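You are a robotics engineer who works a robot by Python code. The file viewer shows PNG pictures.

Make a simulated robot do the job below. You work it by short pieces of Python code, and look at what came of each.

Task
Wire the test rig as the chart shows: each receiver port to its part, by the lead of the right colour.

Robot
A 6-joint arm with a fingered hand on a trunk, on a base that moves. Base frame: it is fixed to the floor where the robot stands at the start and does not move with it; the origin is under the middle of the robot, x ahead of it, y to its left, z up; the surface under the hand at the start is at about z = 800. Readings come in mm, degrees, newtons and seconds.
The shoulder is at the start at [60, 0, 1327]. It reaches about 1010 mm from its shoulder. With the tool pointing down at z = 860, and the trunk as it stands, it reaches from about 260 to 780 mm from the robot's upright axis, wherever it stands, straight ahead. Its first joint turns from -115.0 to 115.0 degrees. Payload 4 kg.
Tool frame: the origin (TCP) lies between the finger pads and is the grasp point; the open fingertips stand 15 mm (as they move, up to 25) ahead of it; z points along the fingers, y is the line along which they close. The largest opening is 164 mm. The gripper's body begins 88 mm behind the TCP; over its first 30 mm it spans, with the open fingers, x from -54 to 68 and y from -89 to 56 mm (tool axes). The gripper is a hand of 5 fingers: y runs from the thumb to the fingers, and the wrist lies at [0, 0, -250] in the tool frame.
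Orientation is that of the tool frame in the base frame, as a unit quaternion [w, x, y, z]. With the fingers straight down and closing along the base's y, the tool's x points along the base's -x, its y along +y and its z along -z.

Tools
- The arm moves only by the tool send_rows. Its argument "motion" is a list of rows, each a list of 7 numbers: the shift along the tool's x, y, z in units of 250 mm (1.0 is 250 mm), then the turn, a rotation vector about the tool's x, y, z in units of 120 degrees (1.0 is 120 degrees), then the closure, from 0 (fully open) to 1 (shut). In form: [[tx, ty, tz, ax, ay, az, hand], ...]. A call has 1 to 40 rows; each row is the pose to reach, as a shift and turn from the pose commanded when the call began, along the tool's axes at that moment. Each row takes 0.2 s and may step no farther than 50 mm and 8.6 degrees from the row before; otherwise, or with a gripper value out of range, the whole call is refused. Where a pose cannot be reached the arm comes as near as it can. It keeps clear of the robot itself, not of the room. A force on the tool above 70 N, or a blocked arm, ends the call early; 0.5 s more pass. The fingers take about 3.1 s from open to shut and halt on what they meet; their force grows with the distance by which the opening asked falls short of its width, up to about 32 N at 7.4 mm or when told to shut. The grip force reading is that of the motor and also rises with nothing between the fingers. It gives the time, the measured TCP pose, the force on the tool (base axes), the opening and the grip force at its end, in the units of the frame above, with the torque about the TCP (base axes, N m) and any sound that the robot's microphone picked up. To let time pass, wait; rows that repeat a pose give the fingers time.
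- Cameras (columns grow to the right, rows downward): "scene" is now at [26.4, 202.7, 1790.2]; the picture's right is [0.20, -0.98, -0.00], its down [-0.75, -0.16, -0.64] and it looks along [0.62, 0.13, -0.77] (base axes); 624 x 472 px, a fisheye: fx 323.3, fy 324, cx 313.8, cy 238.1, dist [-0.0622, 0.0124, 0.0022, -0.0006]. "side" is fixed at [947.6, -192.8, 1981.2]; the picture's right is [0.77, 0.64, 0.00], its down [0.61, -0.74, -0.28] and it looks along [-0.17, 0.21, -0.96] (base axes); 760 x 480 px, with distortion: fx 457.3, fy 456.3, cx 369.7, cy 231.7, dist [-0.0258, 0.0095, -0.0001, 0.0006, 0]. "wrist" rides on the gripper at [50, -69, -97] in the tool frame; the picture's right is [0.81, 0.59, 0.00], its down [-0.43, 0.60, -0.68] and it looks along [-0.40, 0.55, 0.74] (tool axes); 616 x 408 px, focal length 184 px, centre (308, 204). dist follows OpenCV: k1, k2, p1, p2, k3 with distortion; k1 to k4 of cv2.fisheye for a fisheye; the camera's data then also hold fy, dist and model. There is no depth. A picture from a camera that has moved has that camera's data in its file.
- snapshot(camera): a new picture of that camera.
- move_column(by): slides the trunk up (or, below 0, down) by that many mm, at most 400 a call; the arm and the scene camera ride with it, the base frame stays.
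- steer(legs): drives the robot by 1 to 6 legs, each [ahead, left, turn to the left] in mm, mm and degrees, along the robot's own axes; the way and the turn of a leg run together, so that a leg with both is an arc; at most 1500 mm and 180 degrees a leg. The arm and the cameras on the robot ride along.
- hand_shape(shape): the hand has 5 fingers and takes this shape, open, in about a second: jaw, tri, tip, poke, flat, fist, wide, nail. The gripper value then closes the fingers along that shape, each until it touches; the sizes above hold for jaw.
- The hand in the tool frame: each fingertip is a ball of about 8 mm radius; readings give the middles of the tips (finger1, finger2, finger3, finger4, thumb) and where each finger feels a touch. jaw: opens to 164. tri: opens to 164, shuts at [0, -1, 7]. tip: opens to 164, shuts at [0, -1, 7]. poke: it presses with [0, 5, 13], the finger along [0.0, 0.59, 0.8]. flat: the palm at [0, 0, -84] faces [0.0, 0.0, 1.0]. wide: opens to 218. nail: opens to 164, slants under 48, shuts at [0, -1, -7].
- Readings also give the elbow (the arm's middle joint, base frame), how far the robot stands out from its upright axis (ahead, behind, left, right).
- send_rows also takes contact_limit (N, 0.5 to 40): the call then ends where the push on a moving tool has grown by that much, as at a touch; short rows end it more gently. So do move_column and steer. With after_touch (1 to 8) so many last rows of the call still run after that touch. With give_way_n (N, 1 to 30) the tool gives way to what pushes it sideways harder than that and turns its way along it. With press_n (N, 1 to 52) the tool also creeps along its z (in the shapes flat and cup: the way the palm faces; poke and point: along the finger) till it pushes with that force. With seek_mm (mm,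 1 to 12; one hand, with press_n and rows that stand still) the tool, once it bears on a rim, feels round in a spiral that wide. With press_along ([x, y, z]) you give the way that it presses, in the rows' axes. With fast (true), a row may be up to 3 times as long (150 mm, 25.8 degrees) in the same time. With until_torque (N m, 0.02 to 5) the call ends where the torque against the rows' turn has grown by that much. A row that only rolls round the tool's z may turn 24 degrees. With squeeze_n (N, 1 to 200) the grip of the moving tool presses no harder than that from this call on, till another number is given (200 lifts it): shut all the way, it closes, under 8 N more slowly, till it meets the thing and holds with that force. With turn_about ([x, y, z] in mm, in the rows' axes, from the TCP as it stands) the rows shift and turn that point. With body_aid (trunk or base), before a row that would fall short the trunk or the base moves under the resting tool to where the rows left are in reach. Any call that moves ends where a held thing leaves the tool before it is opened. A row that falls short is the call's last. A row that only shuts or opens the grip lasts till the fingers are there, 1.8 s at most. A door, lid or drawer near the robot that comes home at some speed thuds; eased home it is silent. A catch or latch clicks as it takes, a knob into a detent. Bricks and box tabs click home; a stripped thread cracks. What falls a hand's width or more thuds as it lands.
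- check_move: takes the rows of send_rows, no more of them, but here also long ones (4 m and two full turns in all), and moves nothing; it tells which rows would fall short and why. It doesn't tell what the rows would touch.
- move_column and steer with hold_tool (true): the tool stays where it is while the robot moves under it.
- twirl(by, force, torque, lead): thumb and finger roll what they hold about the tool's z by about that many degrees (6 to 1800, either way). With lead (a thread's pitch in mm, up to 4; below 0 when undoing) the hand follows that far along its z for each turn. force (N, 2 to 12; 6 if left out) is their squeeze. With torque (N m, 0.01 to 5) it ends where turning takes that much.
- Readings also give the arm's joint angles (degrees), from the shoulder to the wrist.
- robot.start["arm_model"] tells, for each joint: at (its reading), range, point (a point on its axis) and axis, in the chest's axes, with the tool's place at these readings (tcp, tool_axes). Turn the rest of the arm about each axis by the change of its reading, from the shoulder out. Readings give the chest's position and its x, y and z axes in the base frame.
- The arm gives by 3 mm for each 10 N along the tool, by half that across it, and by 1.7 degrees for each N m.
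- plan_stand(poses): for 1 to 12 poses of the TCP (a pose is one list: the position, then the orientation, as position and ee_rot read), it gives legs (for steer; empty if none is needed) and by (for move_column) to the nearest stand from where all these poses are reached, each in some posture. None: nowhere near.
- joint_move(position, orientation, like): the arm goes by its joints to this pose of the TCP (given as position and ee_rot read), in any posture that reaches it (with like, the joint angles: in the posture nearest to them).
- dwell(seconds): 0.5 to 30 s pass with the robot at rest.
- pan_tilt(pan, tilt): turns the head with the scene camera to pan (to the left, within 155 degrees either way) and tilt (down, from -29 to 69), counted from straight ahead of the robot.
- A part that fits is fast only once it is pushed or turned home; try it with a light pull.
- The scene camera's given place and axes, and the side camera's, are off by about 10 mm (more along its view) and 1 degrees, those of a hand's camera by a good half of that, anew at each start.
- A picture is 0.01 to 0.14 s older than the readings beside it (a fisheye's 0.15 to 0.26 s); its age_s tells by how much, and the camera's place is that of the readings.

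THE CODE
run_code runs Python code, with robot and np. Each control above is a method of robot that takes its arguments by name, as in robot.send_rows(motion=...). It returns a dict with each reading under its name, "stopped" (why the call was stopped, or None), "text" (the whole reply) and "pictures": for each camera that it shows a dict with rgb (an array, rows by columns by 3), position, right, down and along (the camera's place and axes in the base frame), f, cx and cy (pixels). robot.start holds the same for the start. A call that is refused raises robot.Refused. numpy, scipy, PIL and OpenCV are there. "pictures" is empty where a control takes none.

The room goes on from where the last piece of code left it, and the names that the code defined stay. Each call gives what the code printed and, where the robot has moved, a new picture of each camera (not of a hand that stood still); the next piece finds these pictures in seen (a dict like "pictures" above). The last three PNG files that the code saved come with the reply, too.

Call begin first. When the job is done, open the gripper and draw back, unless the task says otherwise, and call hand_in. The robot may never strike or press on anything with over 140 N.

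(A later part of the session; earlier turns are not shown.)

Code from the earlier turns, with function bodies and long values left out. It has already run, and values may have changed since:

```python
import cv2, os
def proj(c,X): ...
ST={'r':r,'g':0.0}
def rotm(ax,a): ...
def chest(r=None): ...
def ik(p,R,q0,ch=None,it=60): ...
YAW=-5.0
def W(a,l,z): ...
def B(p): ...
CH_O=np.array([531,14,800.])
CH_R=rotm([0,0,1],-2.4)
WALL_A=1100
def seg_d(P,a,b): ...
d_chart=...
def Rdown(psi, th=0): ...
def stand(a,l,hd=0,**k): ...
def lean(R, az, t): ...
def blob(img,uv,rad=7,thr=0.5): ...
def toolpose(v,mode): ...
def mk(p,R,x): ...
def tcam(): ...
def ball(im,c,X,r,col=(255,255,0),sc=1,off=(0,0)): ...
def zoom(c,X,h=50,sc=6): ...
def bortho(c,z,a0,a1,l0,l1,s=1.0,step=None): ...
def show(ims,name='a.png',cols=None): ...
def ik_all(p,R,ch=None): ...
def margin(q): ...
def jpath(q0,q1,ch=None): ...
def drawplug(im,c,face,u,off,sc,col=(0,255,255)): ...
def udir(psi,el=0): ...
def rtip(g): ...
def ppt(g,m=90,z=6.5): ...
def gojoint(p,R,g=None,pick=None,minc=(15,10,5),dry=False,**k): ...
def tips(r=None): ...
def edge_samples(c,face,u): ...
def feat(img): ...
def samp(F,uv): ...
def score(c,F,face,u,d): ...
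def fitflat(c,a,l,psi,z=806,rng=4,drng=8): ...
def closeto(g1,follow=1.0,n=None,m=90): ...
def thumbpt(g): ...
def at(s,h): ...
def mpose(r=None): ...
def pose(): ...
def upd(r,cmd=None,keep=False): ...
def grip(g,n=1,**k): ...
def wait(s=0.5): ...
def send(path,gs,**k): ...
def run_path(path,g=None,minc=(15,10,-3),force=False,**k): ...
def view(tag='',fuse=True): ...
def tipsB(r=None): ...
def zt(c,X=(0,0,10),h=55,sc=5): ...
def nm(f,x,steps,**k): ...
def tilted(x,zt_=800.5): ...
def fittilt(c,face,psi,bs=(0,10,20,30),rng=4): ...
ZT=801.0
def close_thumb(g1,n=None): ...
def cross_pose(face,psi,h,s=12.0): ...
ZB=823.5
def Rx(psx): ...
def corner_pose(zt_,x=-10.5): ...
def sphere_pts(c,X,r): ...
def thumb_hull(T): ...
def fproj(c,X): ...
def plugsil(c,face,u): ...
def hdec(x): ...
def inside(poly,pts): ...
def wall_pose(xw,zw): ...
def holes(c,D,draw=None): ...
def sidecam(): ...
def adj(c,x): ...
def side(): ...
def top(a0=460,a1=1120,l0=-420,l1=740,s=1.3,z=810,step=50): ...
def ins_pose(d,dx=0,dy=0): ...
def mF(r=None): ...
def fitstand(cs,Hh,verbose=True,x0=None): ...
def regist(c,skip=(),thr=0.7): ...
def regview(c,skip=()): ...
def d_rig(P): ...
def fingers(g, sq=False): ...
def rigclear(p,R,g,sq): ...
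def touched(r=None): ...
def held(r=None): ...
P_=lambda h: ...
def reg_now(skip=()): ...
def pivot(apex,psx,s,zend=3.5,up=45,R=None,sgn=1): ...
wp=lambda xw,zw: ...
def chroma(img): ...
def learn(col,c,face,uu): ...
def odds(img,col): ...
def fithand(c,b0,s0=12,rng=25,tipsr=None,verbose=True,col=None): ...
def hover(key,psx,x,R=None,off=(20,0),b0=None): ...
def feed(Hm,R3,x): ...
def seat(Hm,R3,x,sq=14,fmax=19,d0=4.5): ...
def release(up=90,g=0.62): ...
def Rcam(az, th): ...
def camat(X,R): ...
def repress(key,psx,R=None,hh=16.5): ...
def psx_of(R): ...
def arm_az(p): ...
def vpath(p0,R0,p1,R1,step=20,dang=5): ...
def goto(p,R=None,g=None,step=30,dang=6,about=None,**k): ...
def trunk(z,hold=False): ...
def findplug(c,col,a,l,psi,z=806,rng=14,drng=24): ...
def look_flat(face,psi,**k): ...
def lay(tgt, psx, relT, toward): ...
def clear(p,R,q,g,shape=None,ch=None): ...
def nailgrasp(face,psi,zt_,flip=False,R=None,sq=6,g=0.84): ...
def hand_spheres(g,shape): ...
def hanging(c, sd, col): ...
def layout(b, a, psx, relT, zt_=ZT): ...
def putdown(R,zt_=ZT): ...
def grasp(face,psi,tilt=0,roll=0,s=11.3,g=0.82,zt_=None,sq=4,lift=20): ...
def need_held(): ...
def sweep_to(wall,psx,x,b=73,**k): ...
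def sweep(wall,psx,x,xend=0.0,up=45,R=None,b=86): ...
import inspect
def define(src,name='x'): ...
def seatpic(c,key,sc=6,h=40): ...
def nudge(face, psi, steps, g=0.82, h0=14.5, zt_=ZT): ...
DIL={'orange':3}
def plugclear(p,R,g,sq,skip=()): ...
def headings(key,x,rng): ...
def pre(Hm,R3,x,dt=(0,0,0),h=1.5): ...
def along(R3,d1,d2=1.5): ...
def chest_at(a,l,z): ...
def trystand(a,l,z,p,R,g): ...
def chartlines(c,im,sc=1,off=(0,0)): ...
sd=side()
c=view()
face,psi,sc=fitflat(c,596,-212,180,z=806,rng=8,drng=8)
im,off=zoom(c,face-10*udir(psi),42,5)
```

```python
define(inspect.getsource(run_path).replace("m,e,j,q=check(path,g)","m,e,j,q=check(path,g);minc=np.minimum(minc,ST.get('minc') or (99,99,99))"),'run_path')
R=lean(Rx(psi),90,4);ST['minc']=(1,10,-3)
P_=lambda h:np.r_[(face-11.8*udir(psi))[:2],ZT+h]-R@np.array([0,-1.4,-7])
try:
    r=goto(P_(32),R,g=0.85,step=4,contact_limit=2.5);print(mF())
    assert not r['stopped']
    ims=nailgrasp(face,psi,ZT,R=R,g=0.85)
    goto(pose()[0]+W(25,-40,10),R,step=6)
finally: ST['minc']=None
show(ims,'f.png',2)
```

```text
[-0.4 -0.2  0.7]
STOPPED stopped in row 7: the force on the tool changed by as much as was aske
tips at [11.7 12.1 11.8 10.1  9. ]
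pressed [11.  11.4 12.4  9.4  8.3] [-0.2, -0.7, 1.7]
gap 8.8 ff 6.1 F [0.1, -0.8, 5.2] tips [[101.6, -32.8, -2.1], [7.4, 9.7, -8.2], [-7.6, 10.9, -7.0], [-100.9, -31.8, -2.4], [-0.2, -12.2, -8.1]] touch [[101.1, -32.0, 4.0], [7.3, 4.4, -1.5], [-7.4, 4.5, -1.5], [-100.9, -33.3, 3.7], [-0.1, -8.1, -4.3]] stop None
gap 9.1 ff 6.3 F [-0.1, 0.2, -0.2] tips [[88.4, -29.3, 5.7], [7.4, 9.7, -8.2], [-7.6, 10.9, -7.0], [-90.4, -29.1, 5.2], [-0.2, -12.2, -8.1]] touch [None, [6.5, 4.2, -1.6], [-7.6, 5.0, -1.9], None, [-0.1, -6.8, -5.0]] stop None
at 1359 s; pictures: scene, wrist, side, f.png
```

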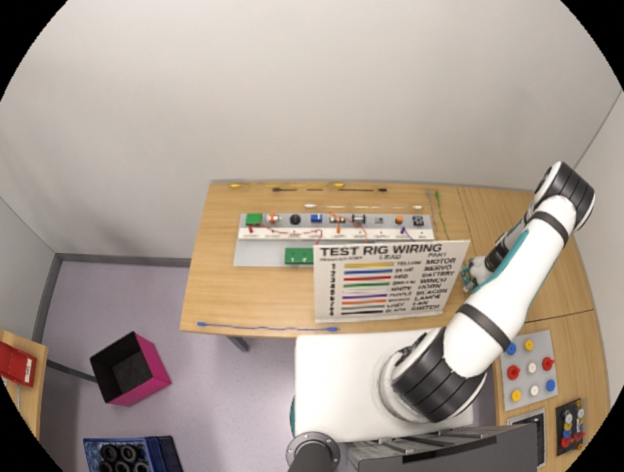

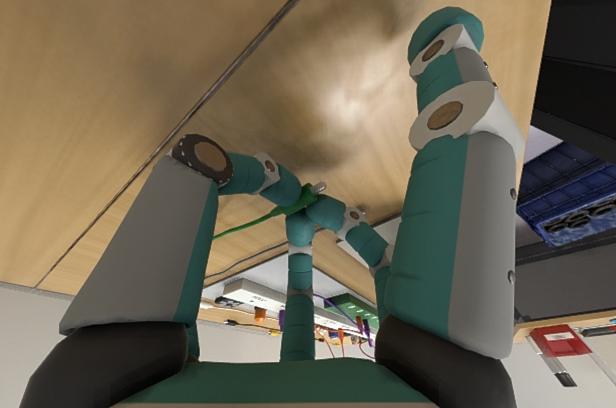

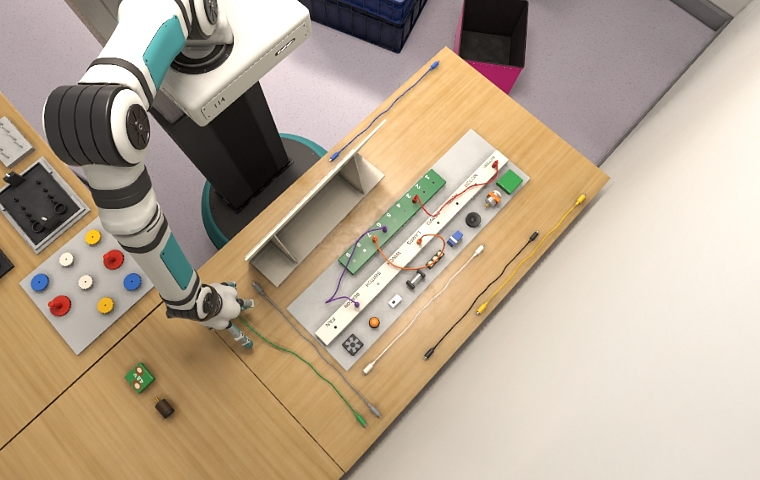

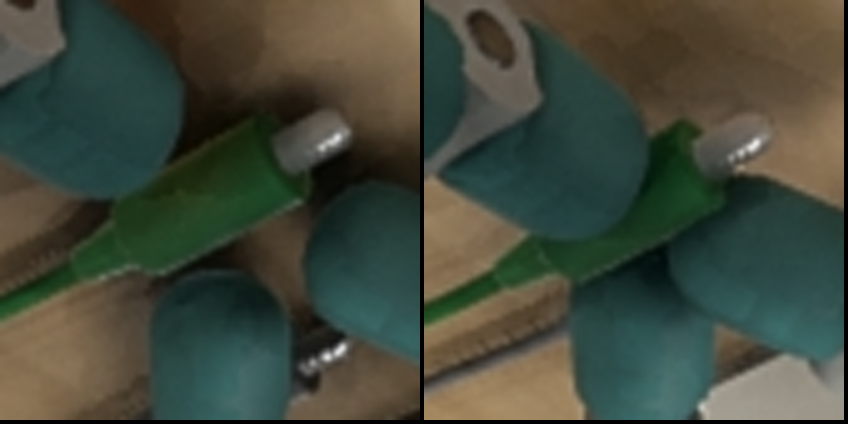

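```python
R=Rx(180);goto(W(615,-262,ZT+28),R,step=5,dang=2);putdown(R)
face,psi,im=look_flat(W(603,-262,806),180,rng=9,drng=14,h=34)
ims=nailgrasp(face,psi,ZT)
show([im]+ims,'f.png',3)
```

```text
STOPPED stopped in row 9: the force on the tool changed by as much as was aske
tips at [ 7.7 12.1 11.   7.7 10.9]
plug [ 603.8 -262.9  806. ] 180.9 0.257
STOPPED stopped in row 10: the force on the tool changed by as much as was ask
tips at [6.9 7.1 6.5 9.6 6.9]
pressed [6.9 7.  6.3 9.5 6.8] [-0.4, -0.5, 3.0]
gap 12.1 ff 5.8 F [-0.5, -0.7, 4.1] tips [[108.1, -34.9, -5.7], [7.8, 11.5, -8.0], [-8.0, 11.5, -7.8], [-107.2, -35.0, -6.9], [0.2, -12.9, -8.1]] touch [[108.1, -35.2, 0.4], [6.9, 6.0, -7.0], [-6.2, 5.2, -7.4], [-107.4, -35.5, 1.3], [0.3, -7.8, -7.6]] stop None
gap 11.8 ff 6.1 F [0.1, 0.5, 0.2] tips [[95.2, -30.7, 2.5], [7.8, 11.5, -8.0], [-8.0, 11.5, -7.8], [-91.2, -29.4, 4.5], [0.2, -12.9, -8.1]] touch [None, [6.6, 4.4, -7.1], [-7.3, 4.5, -6.7], None, [0.0, -7.8, -7.5]] stop None
at 1379 s; pictures: scene, wrist, side, f.png
```

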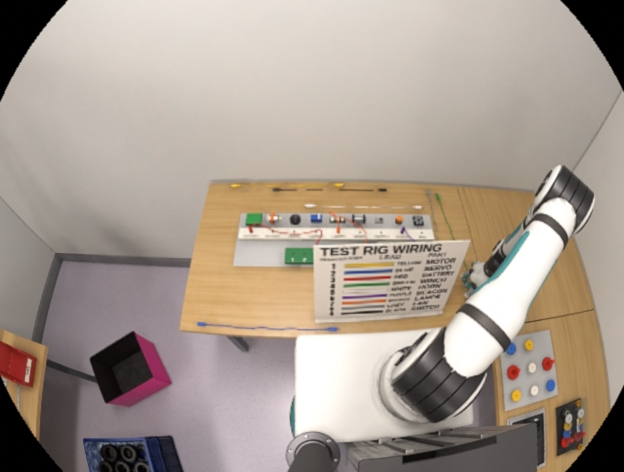

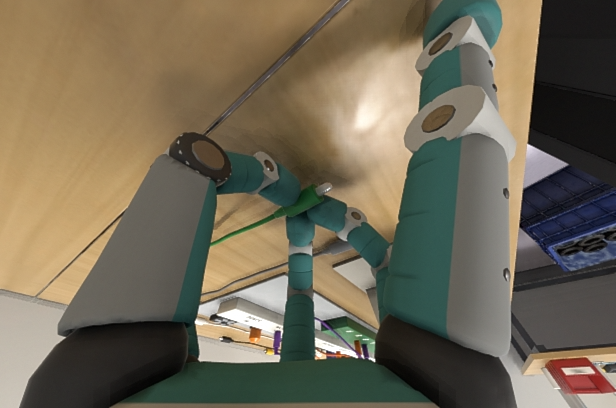

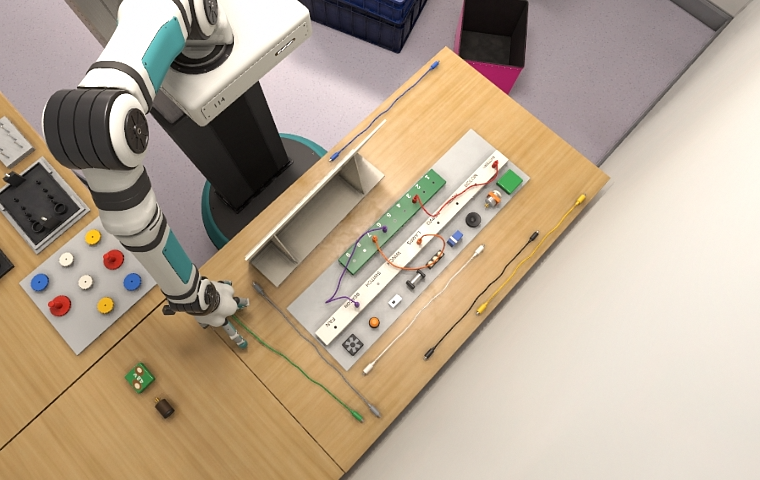

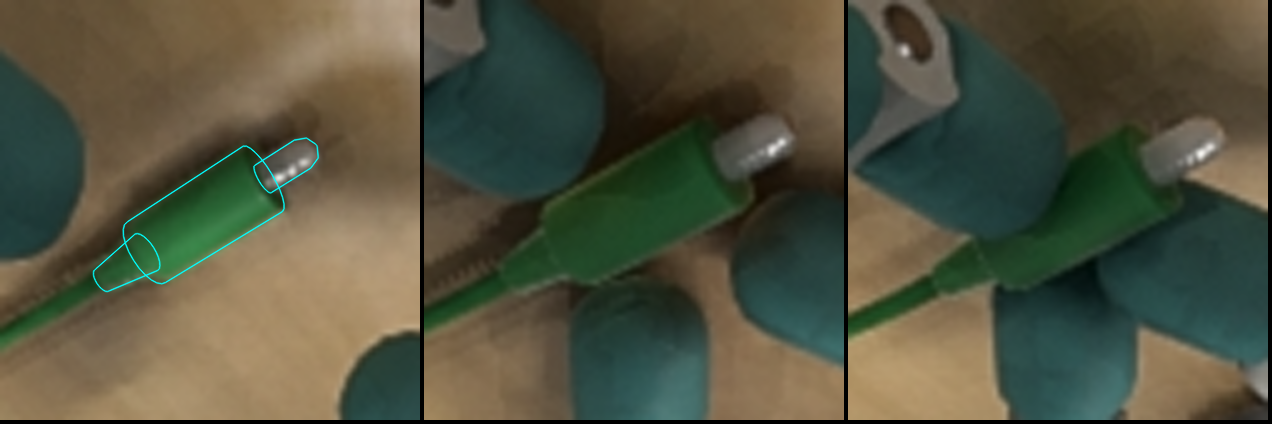

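```python
R=Rx(180)
goto(W(655,-264,930),R,step=9);goto(W(740,-264,1080),R,step=10);need_held()
goto(W(770,-264,1180),R,step=7);need_held()
trunk(1450);goto(W(770,-230,1375),R,step=7);wait(3);tips();print(B(pose()[0]))
c=view();sd=side();Xb,a_,b_=hanging(c,sd,'green');print(B(Xb),a_,b_,pose()[1].T@(Xb-pose()[0]))
```

```text
gap 11.3 ff 6.3 F [0.2, -0.8, 0.0] tips [[89.3, -29.1, 5.3], [8.5, 11.0, -7.7], [-7.7, 9.0, -7.5], [-88.9, -29.5, 5.7], [-0.1, -12.6, -7.5]] touch [None, [8.6, 4.8, -6.4], [-7.4, 4.1, -7.4], None, [0.5, -7.7, -6.9]] stop None
[ 770. -230. 1375.]
[ 839.8 -238.7 1007.9] 0.2599134 0.47786704 [-70.3  -9.  368. ]
at 1397 s; pictures: scene, wrist, side
```

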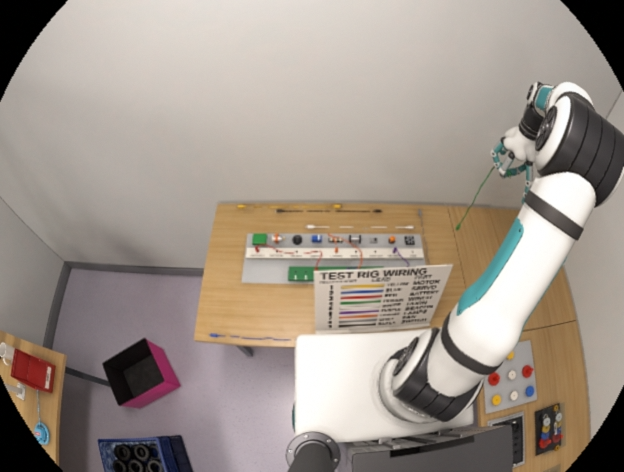

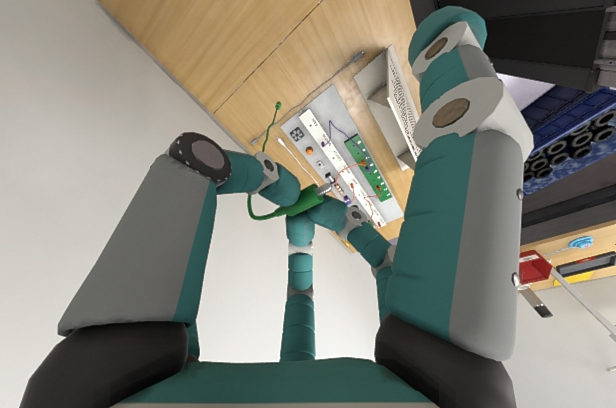

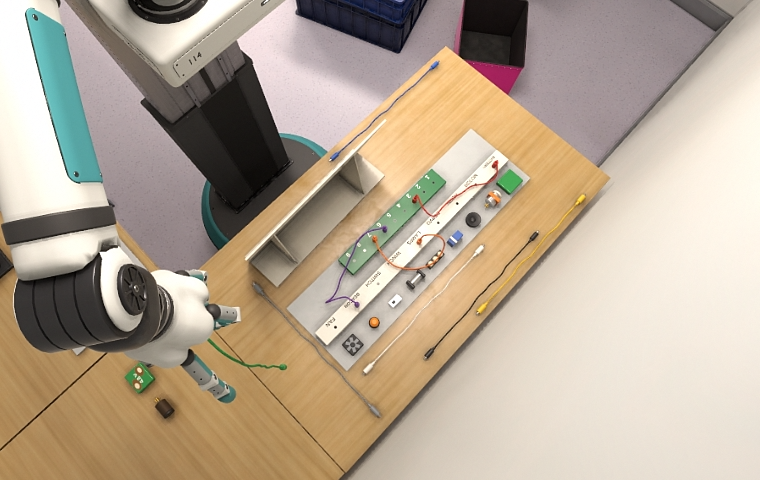

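```python
def carry_left(col):
    R=pose()[1];z=pose()[0][2]
    goto(W(790,180,z),R,step=14);need_held()
    stand(224,450);wait(2);need_held()
    goto(W(760,600,1327),Rx(0),step=10,dang=4);wait(4);need_held()
    c=view();sd=side();Xb,a_,b_=hanging(c,sd,col);relT=pose()[1].T@(Xb-pose()[0]);print(B(Xb),a_,b_,relT);return relT
relT=carry_left('green')
```

```text
stand [224.5 454.2] 1.2999999999999998 None
[734.3 588.7 915.4] -0.3447001 0.05387792 [-26.1  10.5 412. ]
at 1424 s; pictures: scene, wrist, side
```

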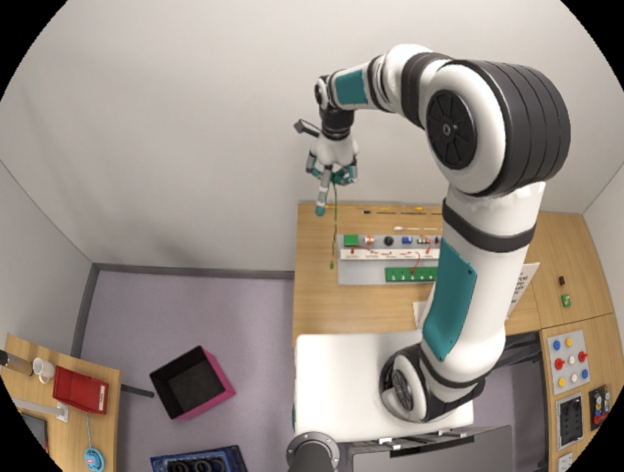

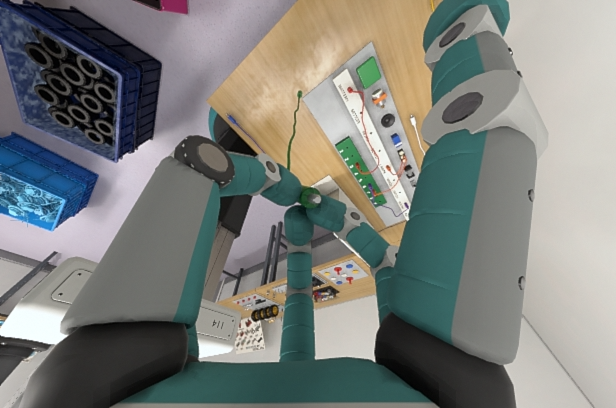

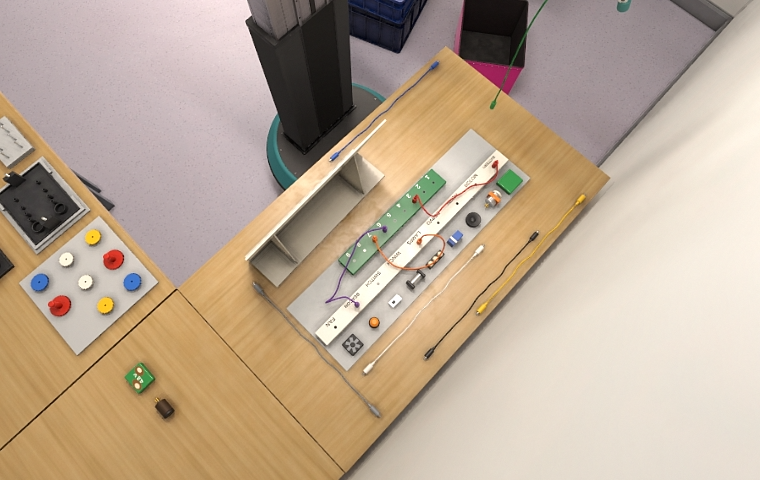

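```python
tips();im0=zt(view(fuse=False),X=(0,0,-3),h=42,sc=5)
e,R=layout((552,590),(960,625),0,np.array([-26,10.5,412]))
print(B(pose()[0]));tips()
show([im0,zt(view(fuse=False),X=(0,0,-3),h=42,sc=5),top(470,1110,400,740,1.0,ZT+5)],'t.png',3)
```

```text
gap 8.4 ff 5.0 F [0.5, 0.3, -0.8] tips [[93.9, -31.1, 2.1], [6.1, 10.8, -7.5], [-7.2, 8.1, -9.0], [-96.3, -31.3, 1.9], [0.3, -11.5, -7.0]] touch [None, [5.6, 5.0, -2.0], None, None, [4.1, -7.2, -4.3]] stop None
[ 749.9  611.5 1060. ]
gap 7.7 ff 5.1 F [0.2, 0.4, -0.4] tips [[93.9, -30.6, 3.3], [8.5, 11.3, -7.1], [-6.3, 7.1, -9.3], [-94.2, -29.1, 3.6], [0.3, -11.5, -7.0]] touch [None, [7.4, 5.3, -2.7], None, None, [3.9, -7.0, -1.6]] stop None
at 1440 s; pictures: scene, wrist, side, t.png
```

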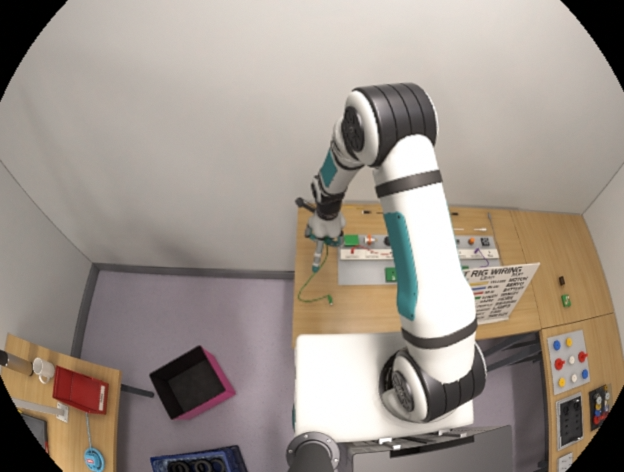

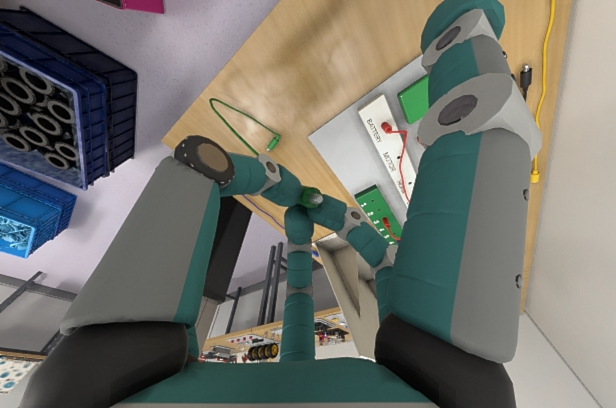

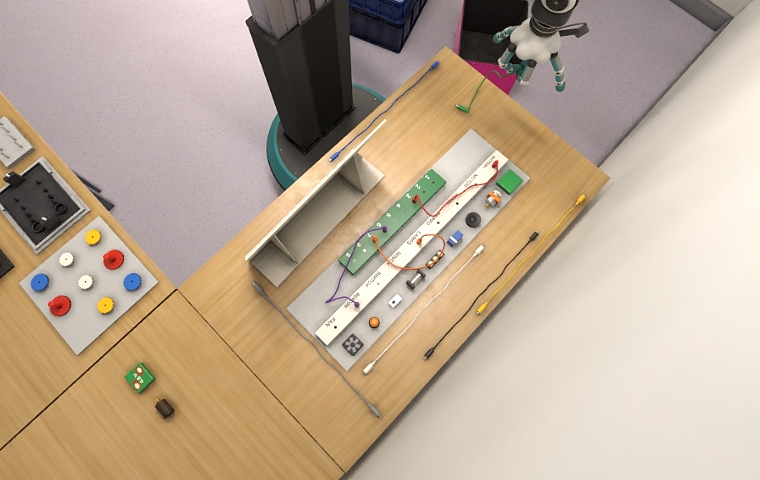

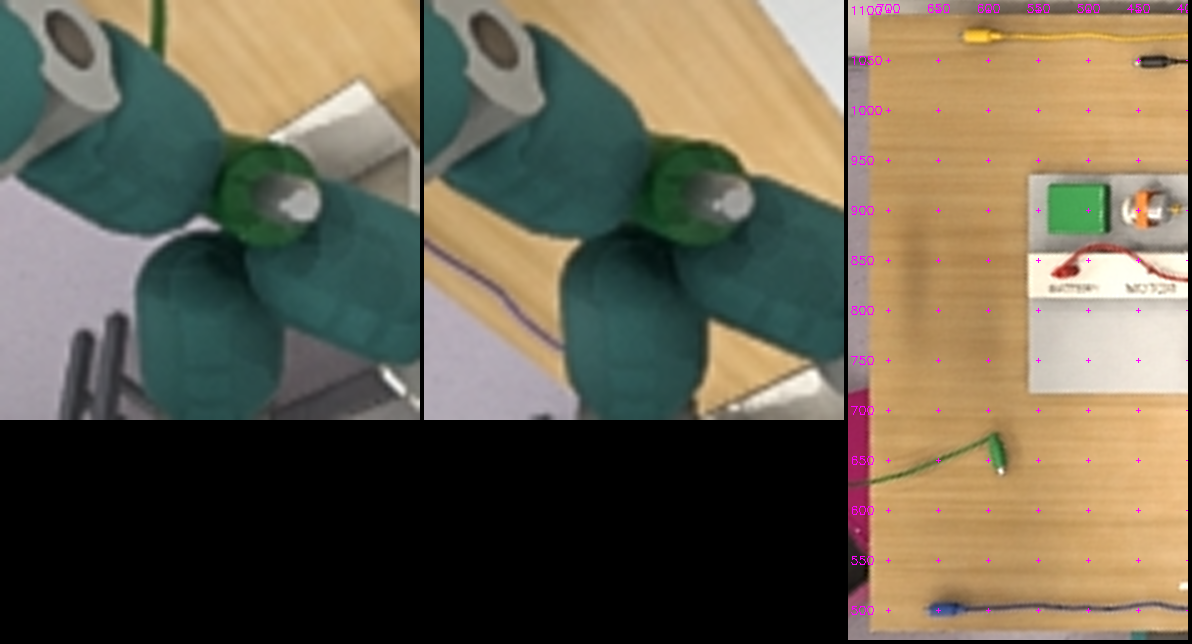

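```python
goto(W(870,615,1010),R,step=9)
trunk(1310);tips()
goto(W(955,622,ZT+42),R,step=8);tips()
show([zt(view(fuse=False),X=(0,0,-3),h=42,sc=5),top(470,1110,400,740,1.0,ZT+5)],'t.png',3)
```

```text
gap 6.9 ff 5.8 F [0.1, 0.1, -0.1] tips [[89.4, -29.0, 4.6], [8.5, 11.3, -7.1], [-6.3, 7.1, -9.3], [-91.0, -29.4, 4.9], [0.3, -11.5, -7.0]] touch [None, [6.5, 5.1, -2.0], [-0.2, 5.0, -4.3], None, [4.1, -6.9, -1.5]] stop None
gap 7.5 ff 5.5 F [0.2, 0.2, 0.7] tips [[89.4, -29.0, 4.6], [6.9, 11.2, -6.5], [-6.3, 7.1, -9.3], [-91.0, -29.4, 4.9], [0.3, -11.5, -7.0]] touch [None, [6.2, 4.1, -1.8], None, None, [3.8, -7.3, -2.1]] stop None
at 1452 s; pictures: scene, wrist, side, t.png
```

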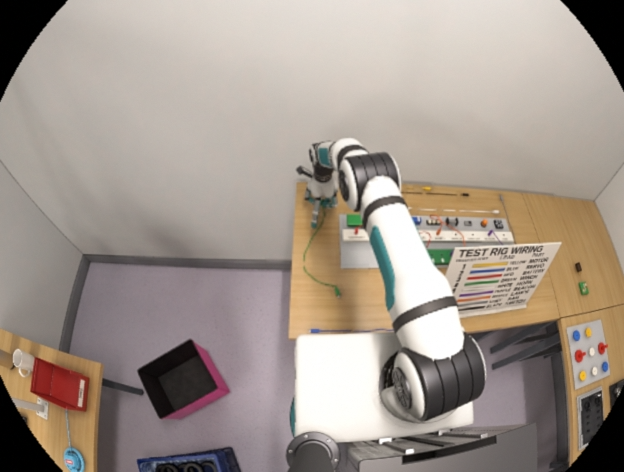

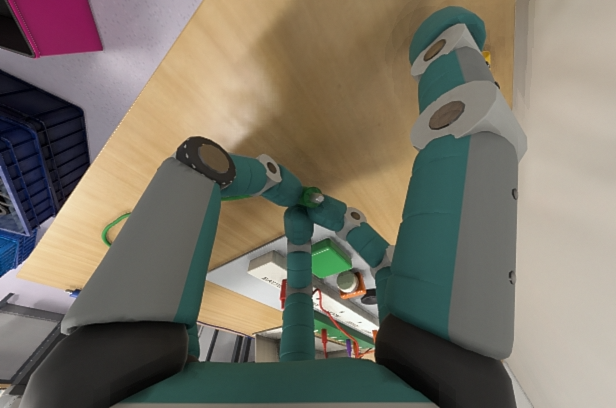

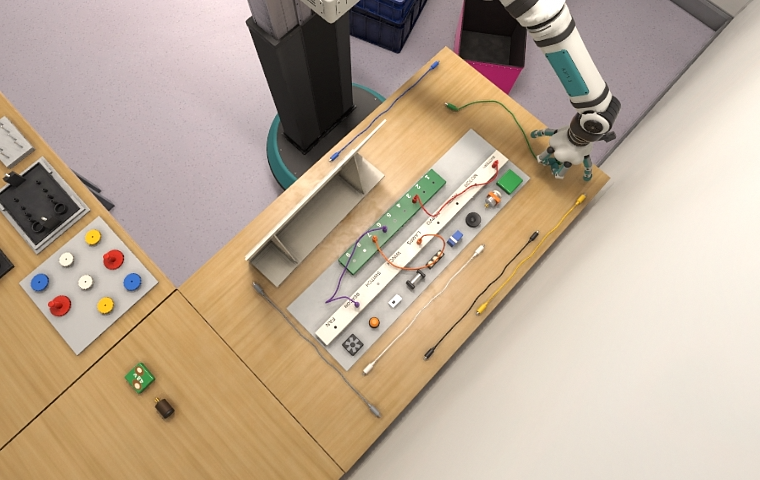

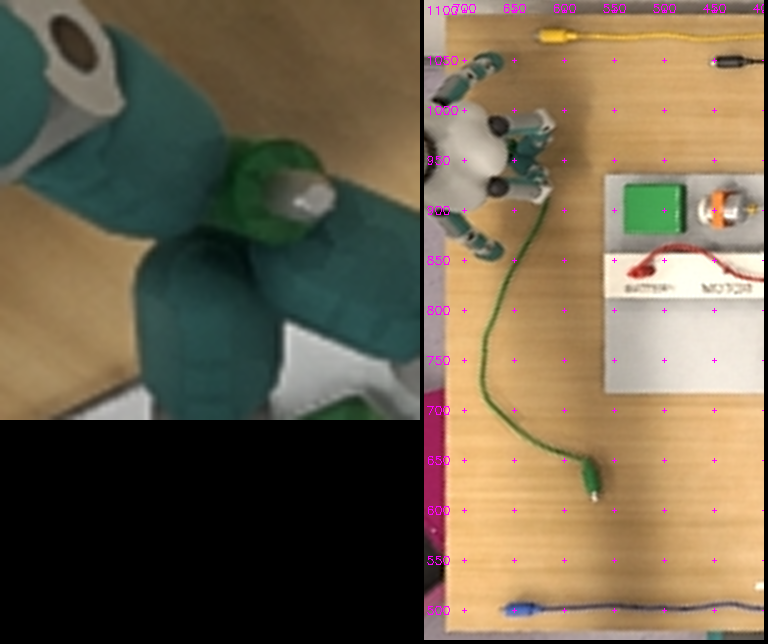

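```python
putdown(R)
goto(pose()[0]+[0,0,60]);upd(robot.hand_shape(shape='tip'));ST['g']=0.0;grip(0.72,2)
c=view();show([top(470,1110,400,740,1.0,ZT+5),bortho(c,806,900,1020,560,690,5,20)],'t.png',2)
```

```text
STOPPED stopped in row 5: the force on the tool changed by as much as was aske
tips at [11.5 14.9 17.1 11.  15.2]
at 1465 s; pictures: scene, wrist, side, t.png
```

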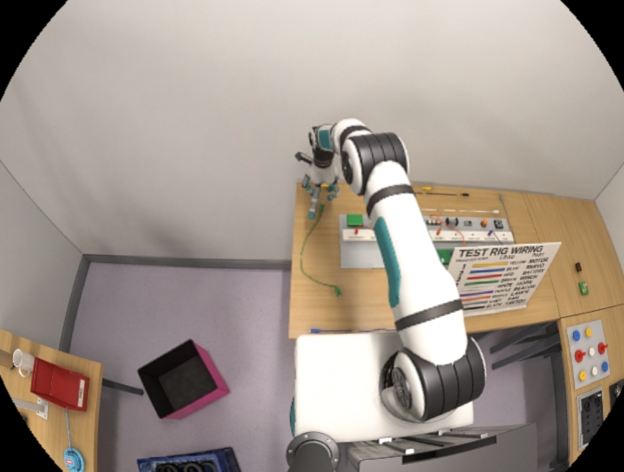

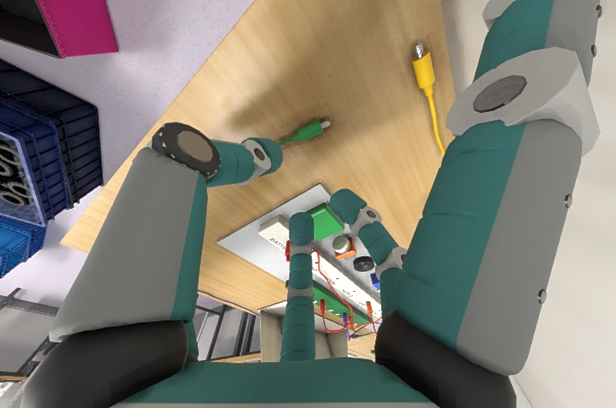

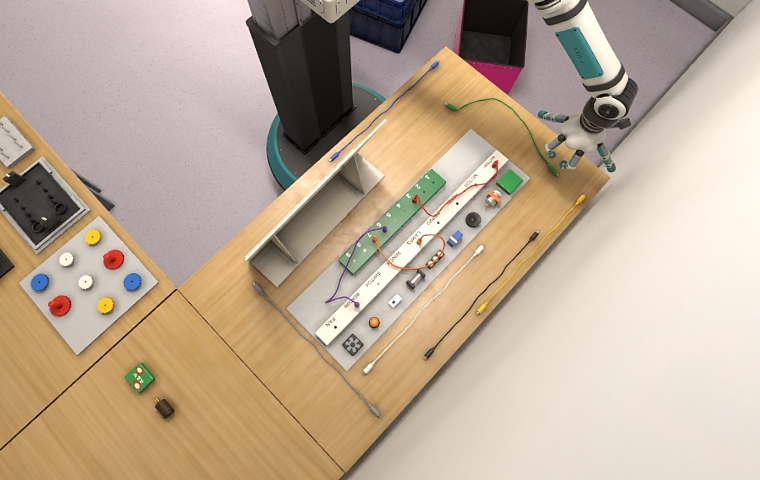

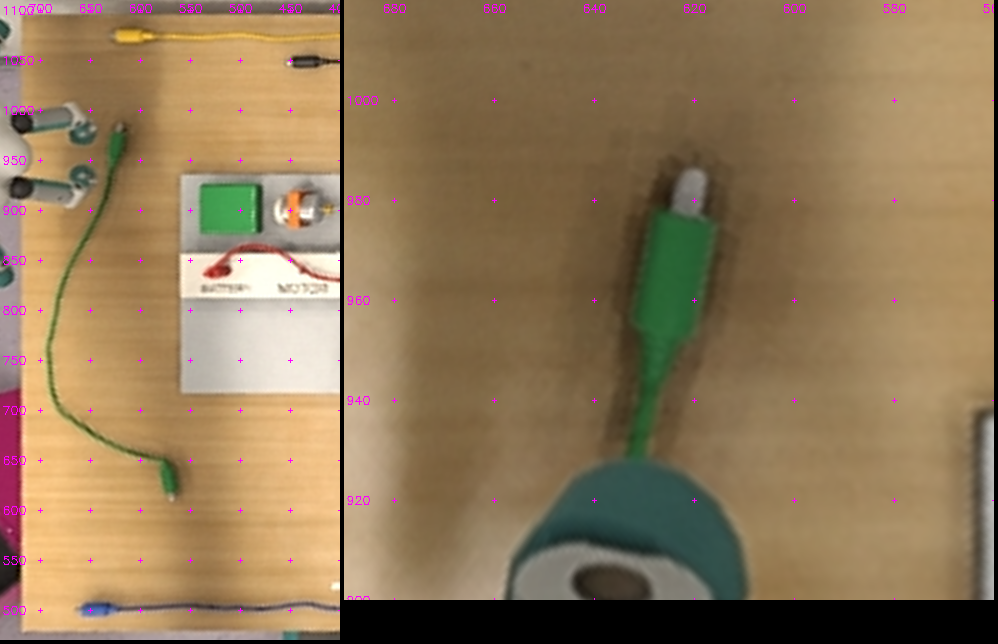

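```python
face,psi,im=look_flat(W(977,622,806),-9,rng=5,drng=8)
x,ims=grasp(face,psi,s=12.5)
R=pose()[1]
goto(W(940,605,900),R,step=9);goto(W(860,570,1010),Rx(15),step=10,dang=4);need_held()
show([im]+ims,'f.png',3)
```

```text
Traceback (most recent call last):
  File "code141", line 1, in <module>
    face,psi,im=look_flat(W(977,622,806),-9,rng=5,drng=8)
                ~~~~~~~~~^^^^^^^^^^^^^^^^^^^^^^^^^^^^^^^^
  File "code65", line 6, in look_flat
    face,psi,im=_lf(face,psi,**k);ST['flat']=(face,psi);return face,psi,im
                ~~~^^^^^^^^^^^^^^
  File "code54", line 6, in look_flat
    goto(np.r_[mid[:2],z+h]-R@np.array([0,7,0]),R,step=12,g=g);wait();c=view()
    ~~~~^^^^^^^^^^^^^^^^^^^^^^^^^^^^^^^^^^^^^^^^^^^^^^^^^^^^^^
  File "code64", line 14, in goto
    r=run_path(vpath(p0,R0,p,R,step,dang) if big else interp(p0,R0,p,R,step,dang,about),g,**k)
RuntimeError: path not ok: clear [281.1   9.2  33. ] err 0.0000 jump 3 q [-13.2  83.5   0.   43.7   0.1  52.7 113.4]
at 1465 s; pictures: none, as the robot has not moved
```

```python
print(WALL_A)
ST['minc']=(99,4,99)
try:
    face,psi,im=look_flat(W(977,622,806),-9,rng=5,drng=8)
    x,ims=grasp(face,psi,s=12.5)
    R=pose()[1]
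    goto(W(940,605,900),R,step=9)
finally: ST['minc']=None
goto(W(860,570,1010),Rx(15),step=10,dang=4);need_held()
show([im]+ims,'f.png',3)
```

```text
1100
plug [976.5 622.6 806. ] -11.4 0.284
rig clear [ 0.5 17. ] [0.5 4. ]
STOPPED stopped in row 10: the force on the tool changed by as much as was ask
tips down at [8.2 7.1 7.5]
gap 9.4 ff 4.2 F [0.9, -0.9, -0.3] tips [[99.3, -31.7, 0.4], [6.9, 11.0, 5.3], [-8.3, 11.4, 6.2], [-98.6, -31.7, 0.2], [-0.4, -12.2, 7.1]] touch [None, [7.2, 6.7, 7.9], [-6.8, 5.5, 7.8], None, [-0.7, -7.0, 8.3]] stop None
fit [(301, array([-14.1,  -6.4,   5.4,   8.1,   2. ])), (300, array([-12.3,  -5.1,   5.3,   8.6,   1.9])), (299, array([-10.3,  -4.1,   5.9,   8.5,   2.3]))] tip [18.8 -1.4  7.3] centre [ 1.3  0.7 11.7]
at 1483 s; pictures: scene, wrist, side, f.png
```

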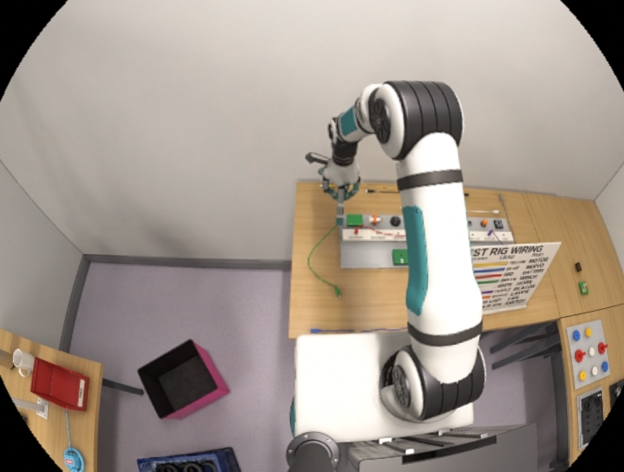

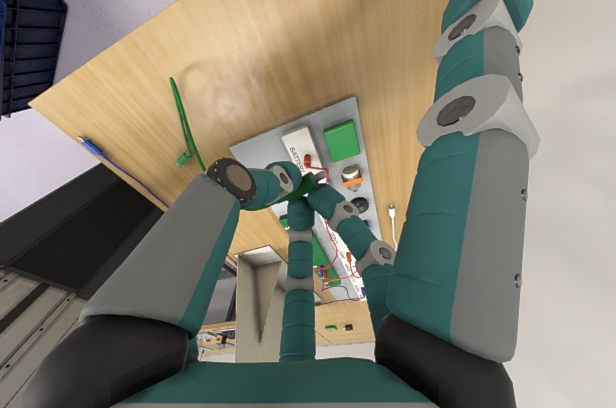

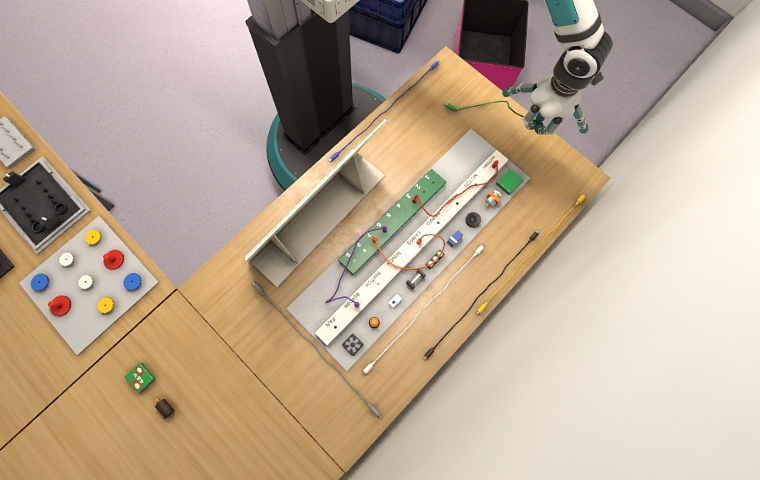

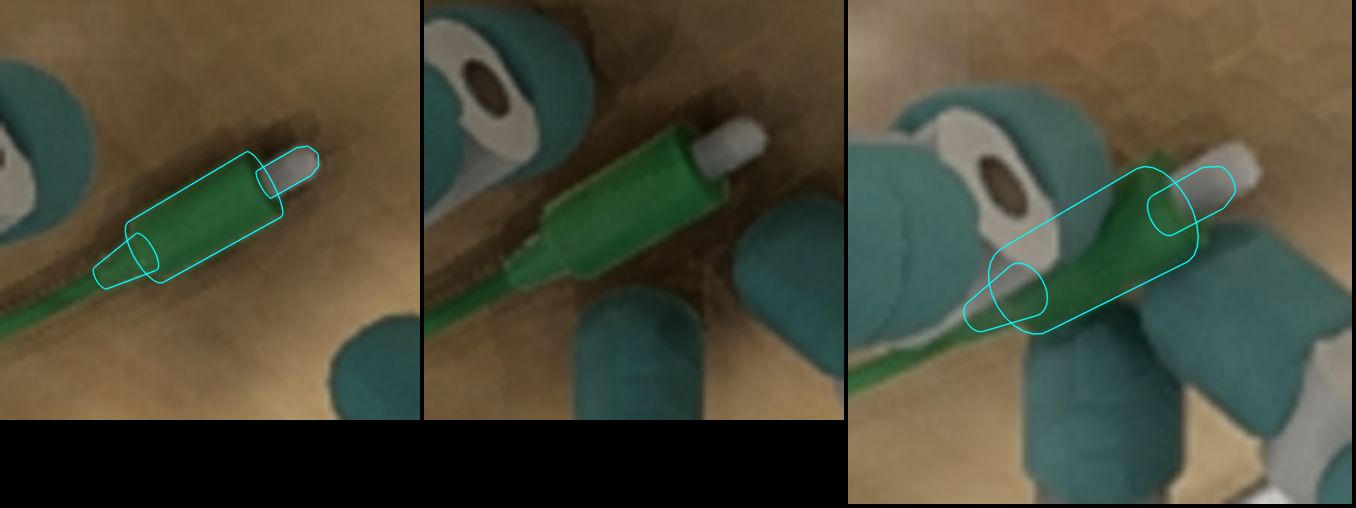

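```python
goto(W(745,445,940),Rx(120),step=10,dang=4);need_held()
x,im=pivot(W(724.5,380,ZB),163,12.0,zend=3)
c=view();show([im,ST['odds']],'f.png',2)
```

```text
reg (array([-0.4,  0.5]), 2)
rig clear at the end [3.3 6.3]
gap 9.4 ff 3.8 F [-2.1, 1.3, 8.5] tips [[99.3, -31.7, 0.4], [6.4, 7.6, 4.9], [-6.8, 11.5, 5.9], [-97.4, -30.8, 0.8], [0.0, -10.0, 5.2]] touch [None, [2.2, 5.4, 6.3], [-4.8, 7.1, 5.6], None, [-1.4, -4.5, 6.1]] stop None
fit [(305, array([70.1,  5.1,  4.1, 15. ,  1.5])), (305, array([70. ,  5.1,  4.2, 15.1,  1.5])), (304, array([69.6,  4.9,  4.4, 15.2,  1.6]))] tip [ 4.6  2.4 31.3] centre [-3.9  0.2  7.9]
at 1501 s; pictures: scene, wrist, side, f.png
```

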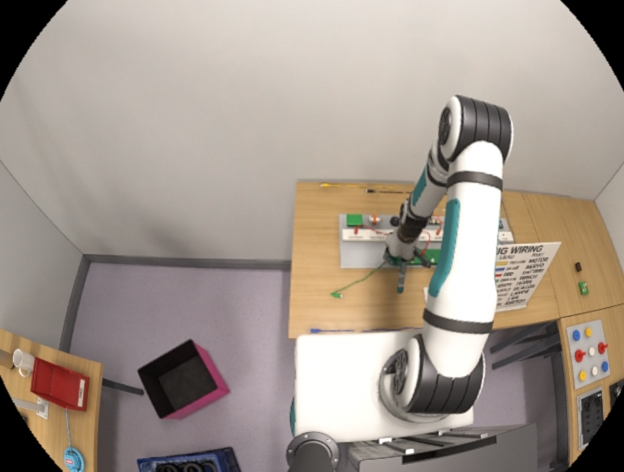

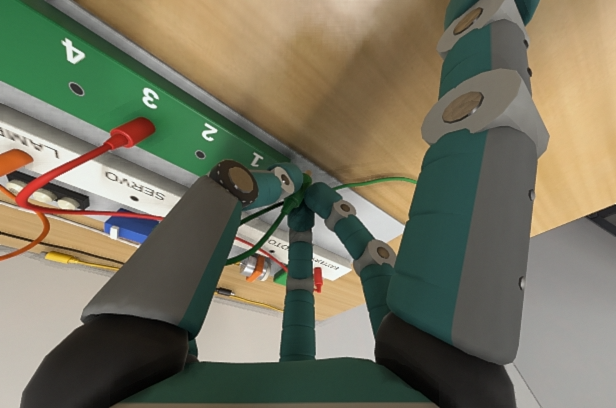

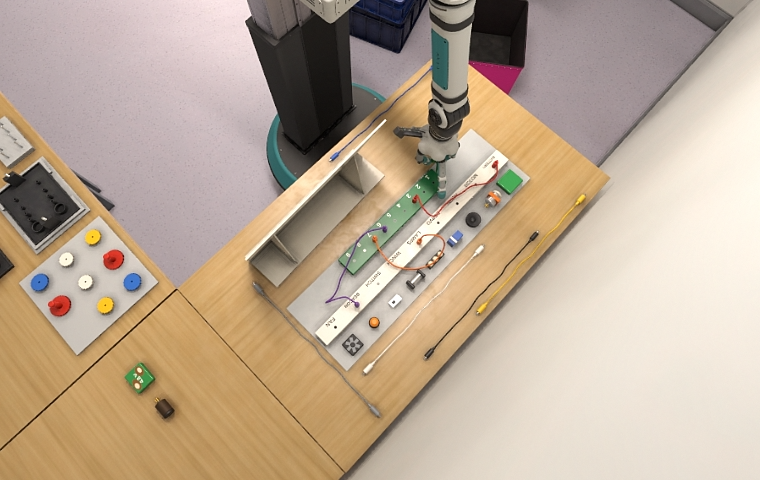

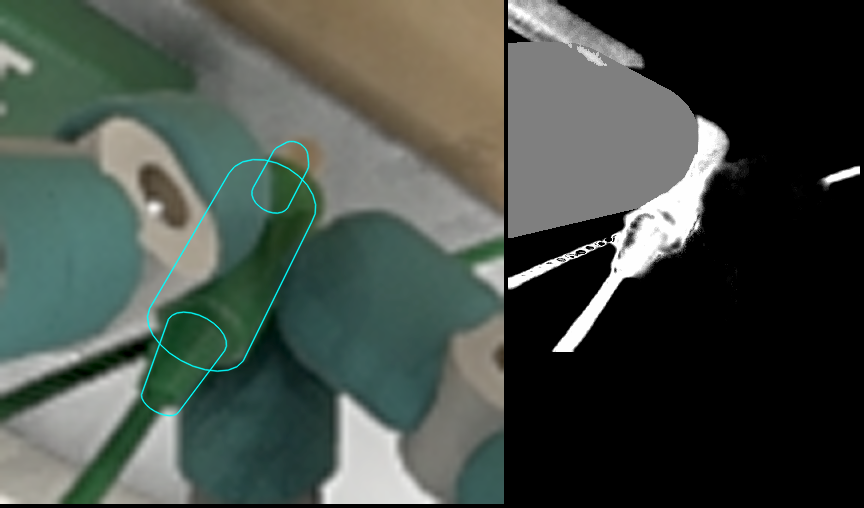

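```python
DIL['green']=4
x,f_,u_,im=fithand(c,66,s0=15,rng=14)
x,im2=sweep_to(W(779,366,ZB),180,x,b=77);tips()
show([im,im2,ST['odds']],'f.png',3)
```

```text
fit [(487, array([54.9, -1.5,  3. , 12.2,  1.3])), (486, array([55.1, -1.5,  2.8, 12.2,  1.1])), (486, array([55.9, -0.9,  3.1, 12.4,  1.3]))] tip [10.4 -0.6 26.4] centre [-2.4 -0.   8.2]
reg (array([-0.5,  1.1]), 2)
hc [ 8.9 -0.5 24.4] z0 21.0 xend 4.5 rig clear [7.3 8.5] [6.5 9.6]
fit [(405, array([67.8, -2.5,  4.3, 14.1,  2. ])), (405, array([68. , -2.3,  4. , 13.8,  1.8])), (405, array([66.8, -3.6,  3.9, 13.5,  1.6]))] tip [ 5.1 -0.4 30.4] centre [-3.9  0.7  8.1]
gap 8.2 ff 3.2 F [-0.2, 0.2, -0.2] tips [[101.1, -33.4, -1.0], [6.1, 8.2, 4.7], [-8.6, 11.9, 6.9], [-101.0, -31.4, -2.4], [0.1, -9.6, 6.4]] touch [None, [1.0, 4.9, 6.5], [-5.9, 7.2, 6.8], None, [-1.7, -5.2, 5.8]] stop None
at 1511 s; pictures: scene, wrist, side, f.png
```

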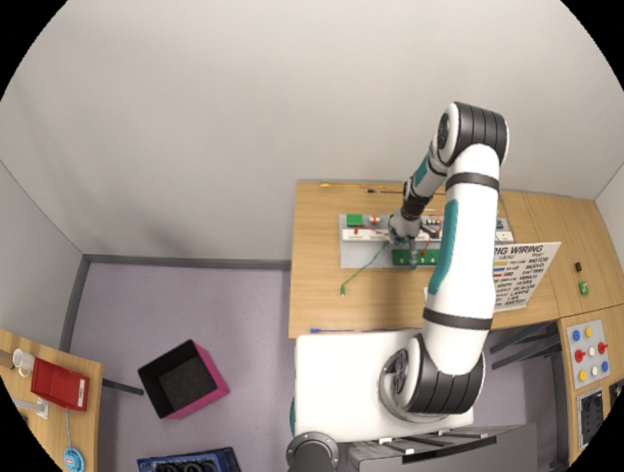

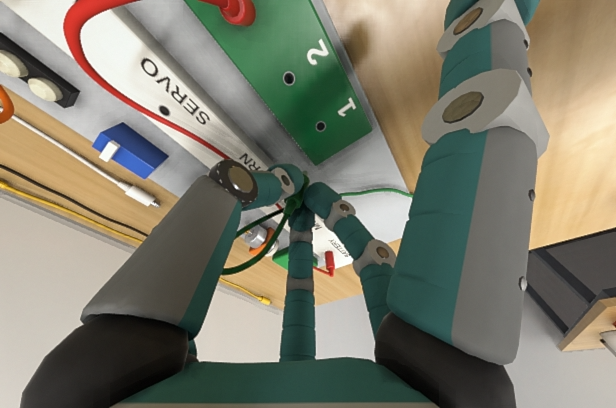

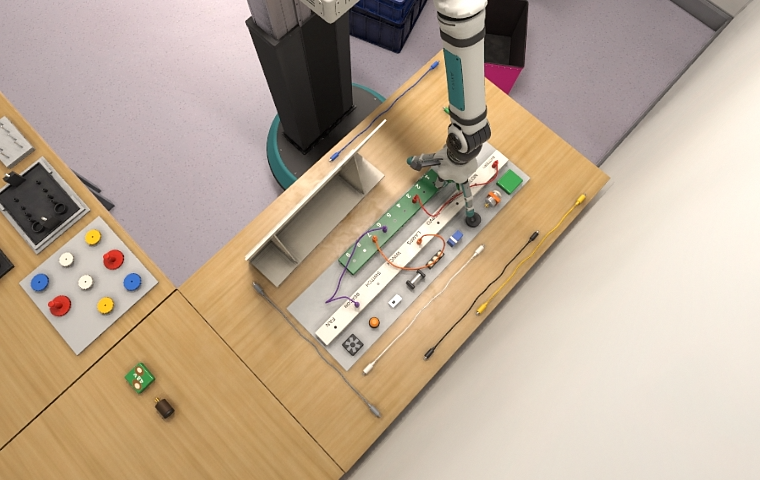

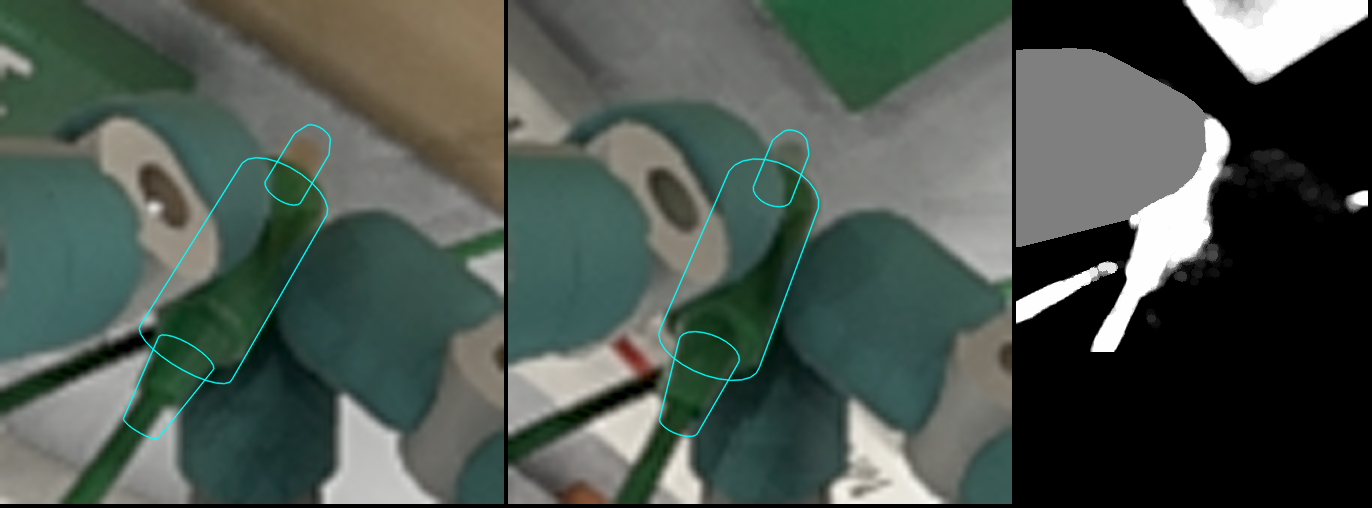

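```python
def bigpic(c=None,h=30,sc=12,gam=0.55):
    c=c or view();ct=tcam();im,off=zoom(ct|{'rgb':c['rgb']},np.array([0,0,10.]),h,sc);im=np.clip(255*(im/255.)**gam,0,255).astype(np.uint8)
    ST['big']=(im.copy(),off,sc)
    for v in range(0,im.shape[0],50):
        for u in range(0,im.shape[1],50): cv2.circle(im,(u,v),1,(255,0,255),-1)
        if v%100==0: cv2.putText(im,str(v),(2,v+12),0,0.4,(255,0,255),1);cv2.putText(im,str(v),(v+2,12),0,0.4,(255,0,255),1)
    return im
def mfit(x0,w=1.0,**pts):
    im,off,sc=ST['big'];ct=tcam();T=np.array(ST['r']['fingertips'])[[1,2,4]];D_={'ball':7.5,'face':0,'rear':-24,'cone':-34}
    def cost(x):
        f,u=hdec(x);e=0
        for k,v in pts.items(): e+=(((proj(ct,(f+D_[k]*u)[None])[0]-off+0.5)*sc-0.5-v)**2).sum()/(0.4*sc)**2
        D=T-f;dist=np.linalg.norm(D-np.outer(D@u,u),axis=1)
        return e+w*(1.2*((dist-dist.mean())**2).sum()+1.0*(dist.mean()-12)**2)
    x,fv=nm(cost,np.array(x0,float),[4,3,1,1,0.7])
    for i in range(3): x,fv=nm(cost,x,[3,3,.7,.7,.5])
    f,u=hdec(x);print('mfit',x,round(fv,1),'tip',f+10*u,'centre',f-x[3]*u);im=im.copy();drawplug(im,ct,f,u,off,sc);return x,im
show([bigpic(h=36,sc=11)],'f.png',1)
```

```text
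at 1512 s; pictures: f.png
```

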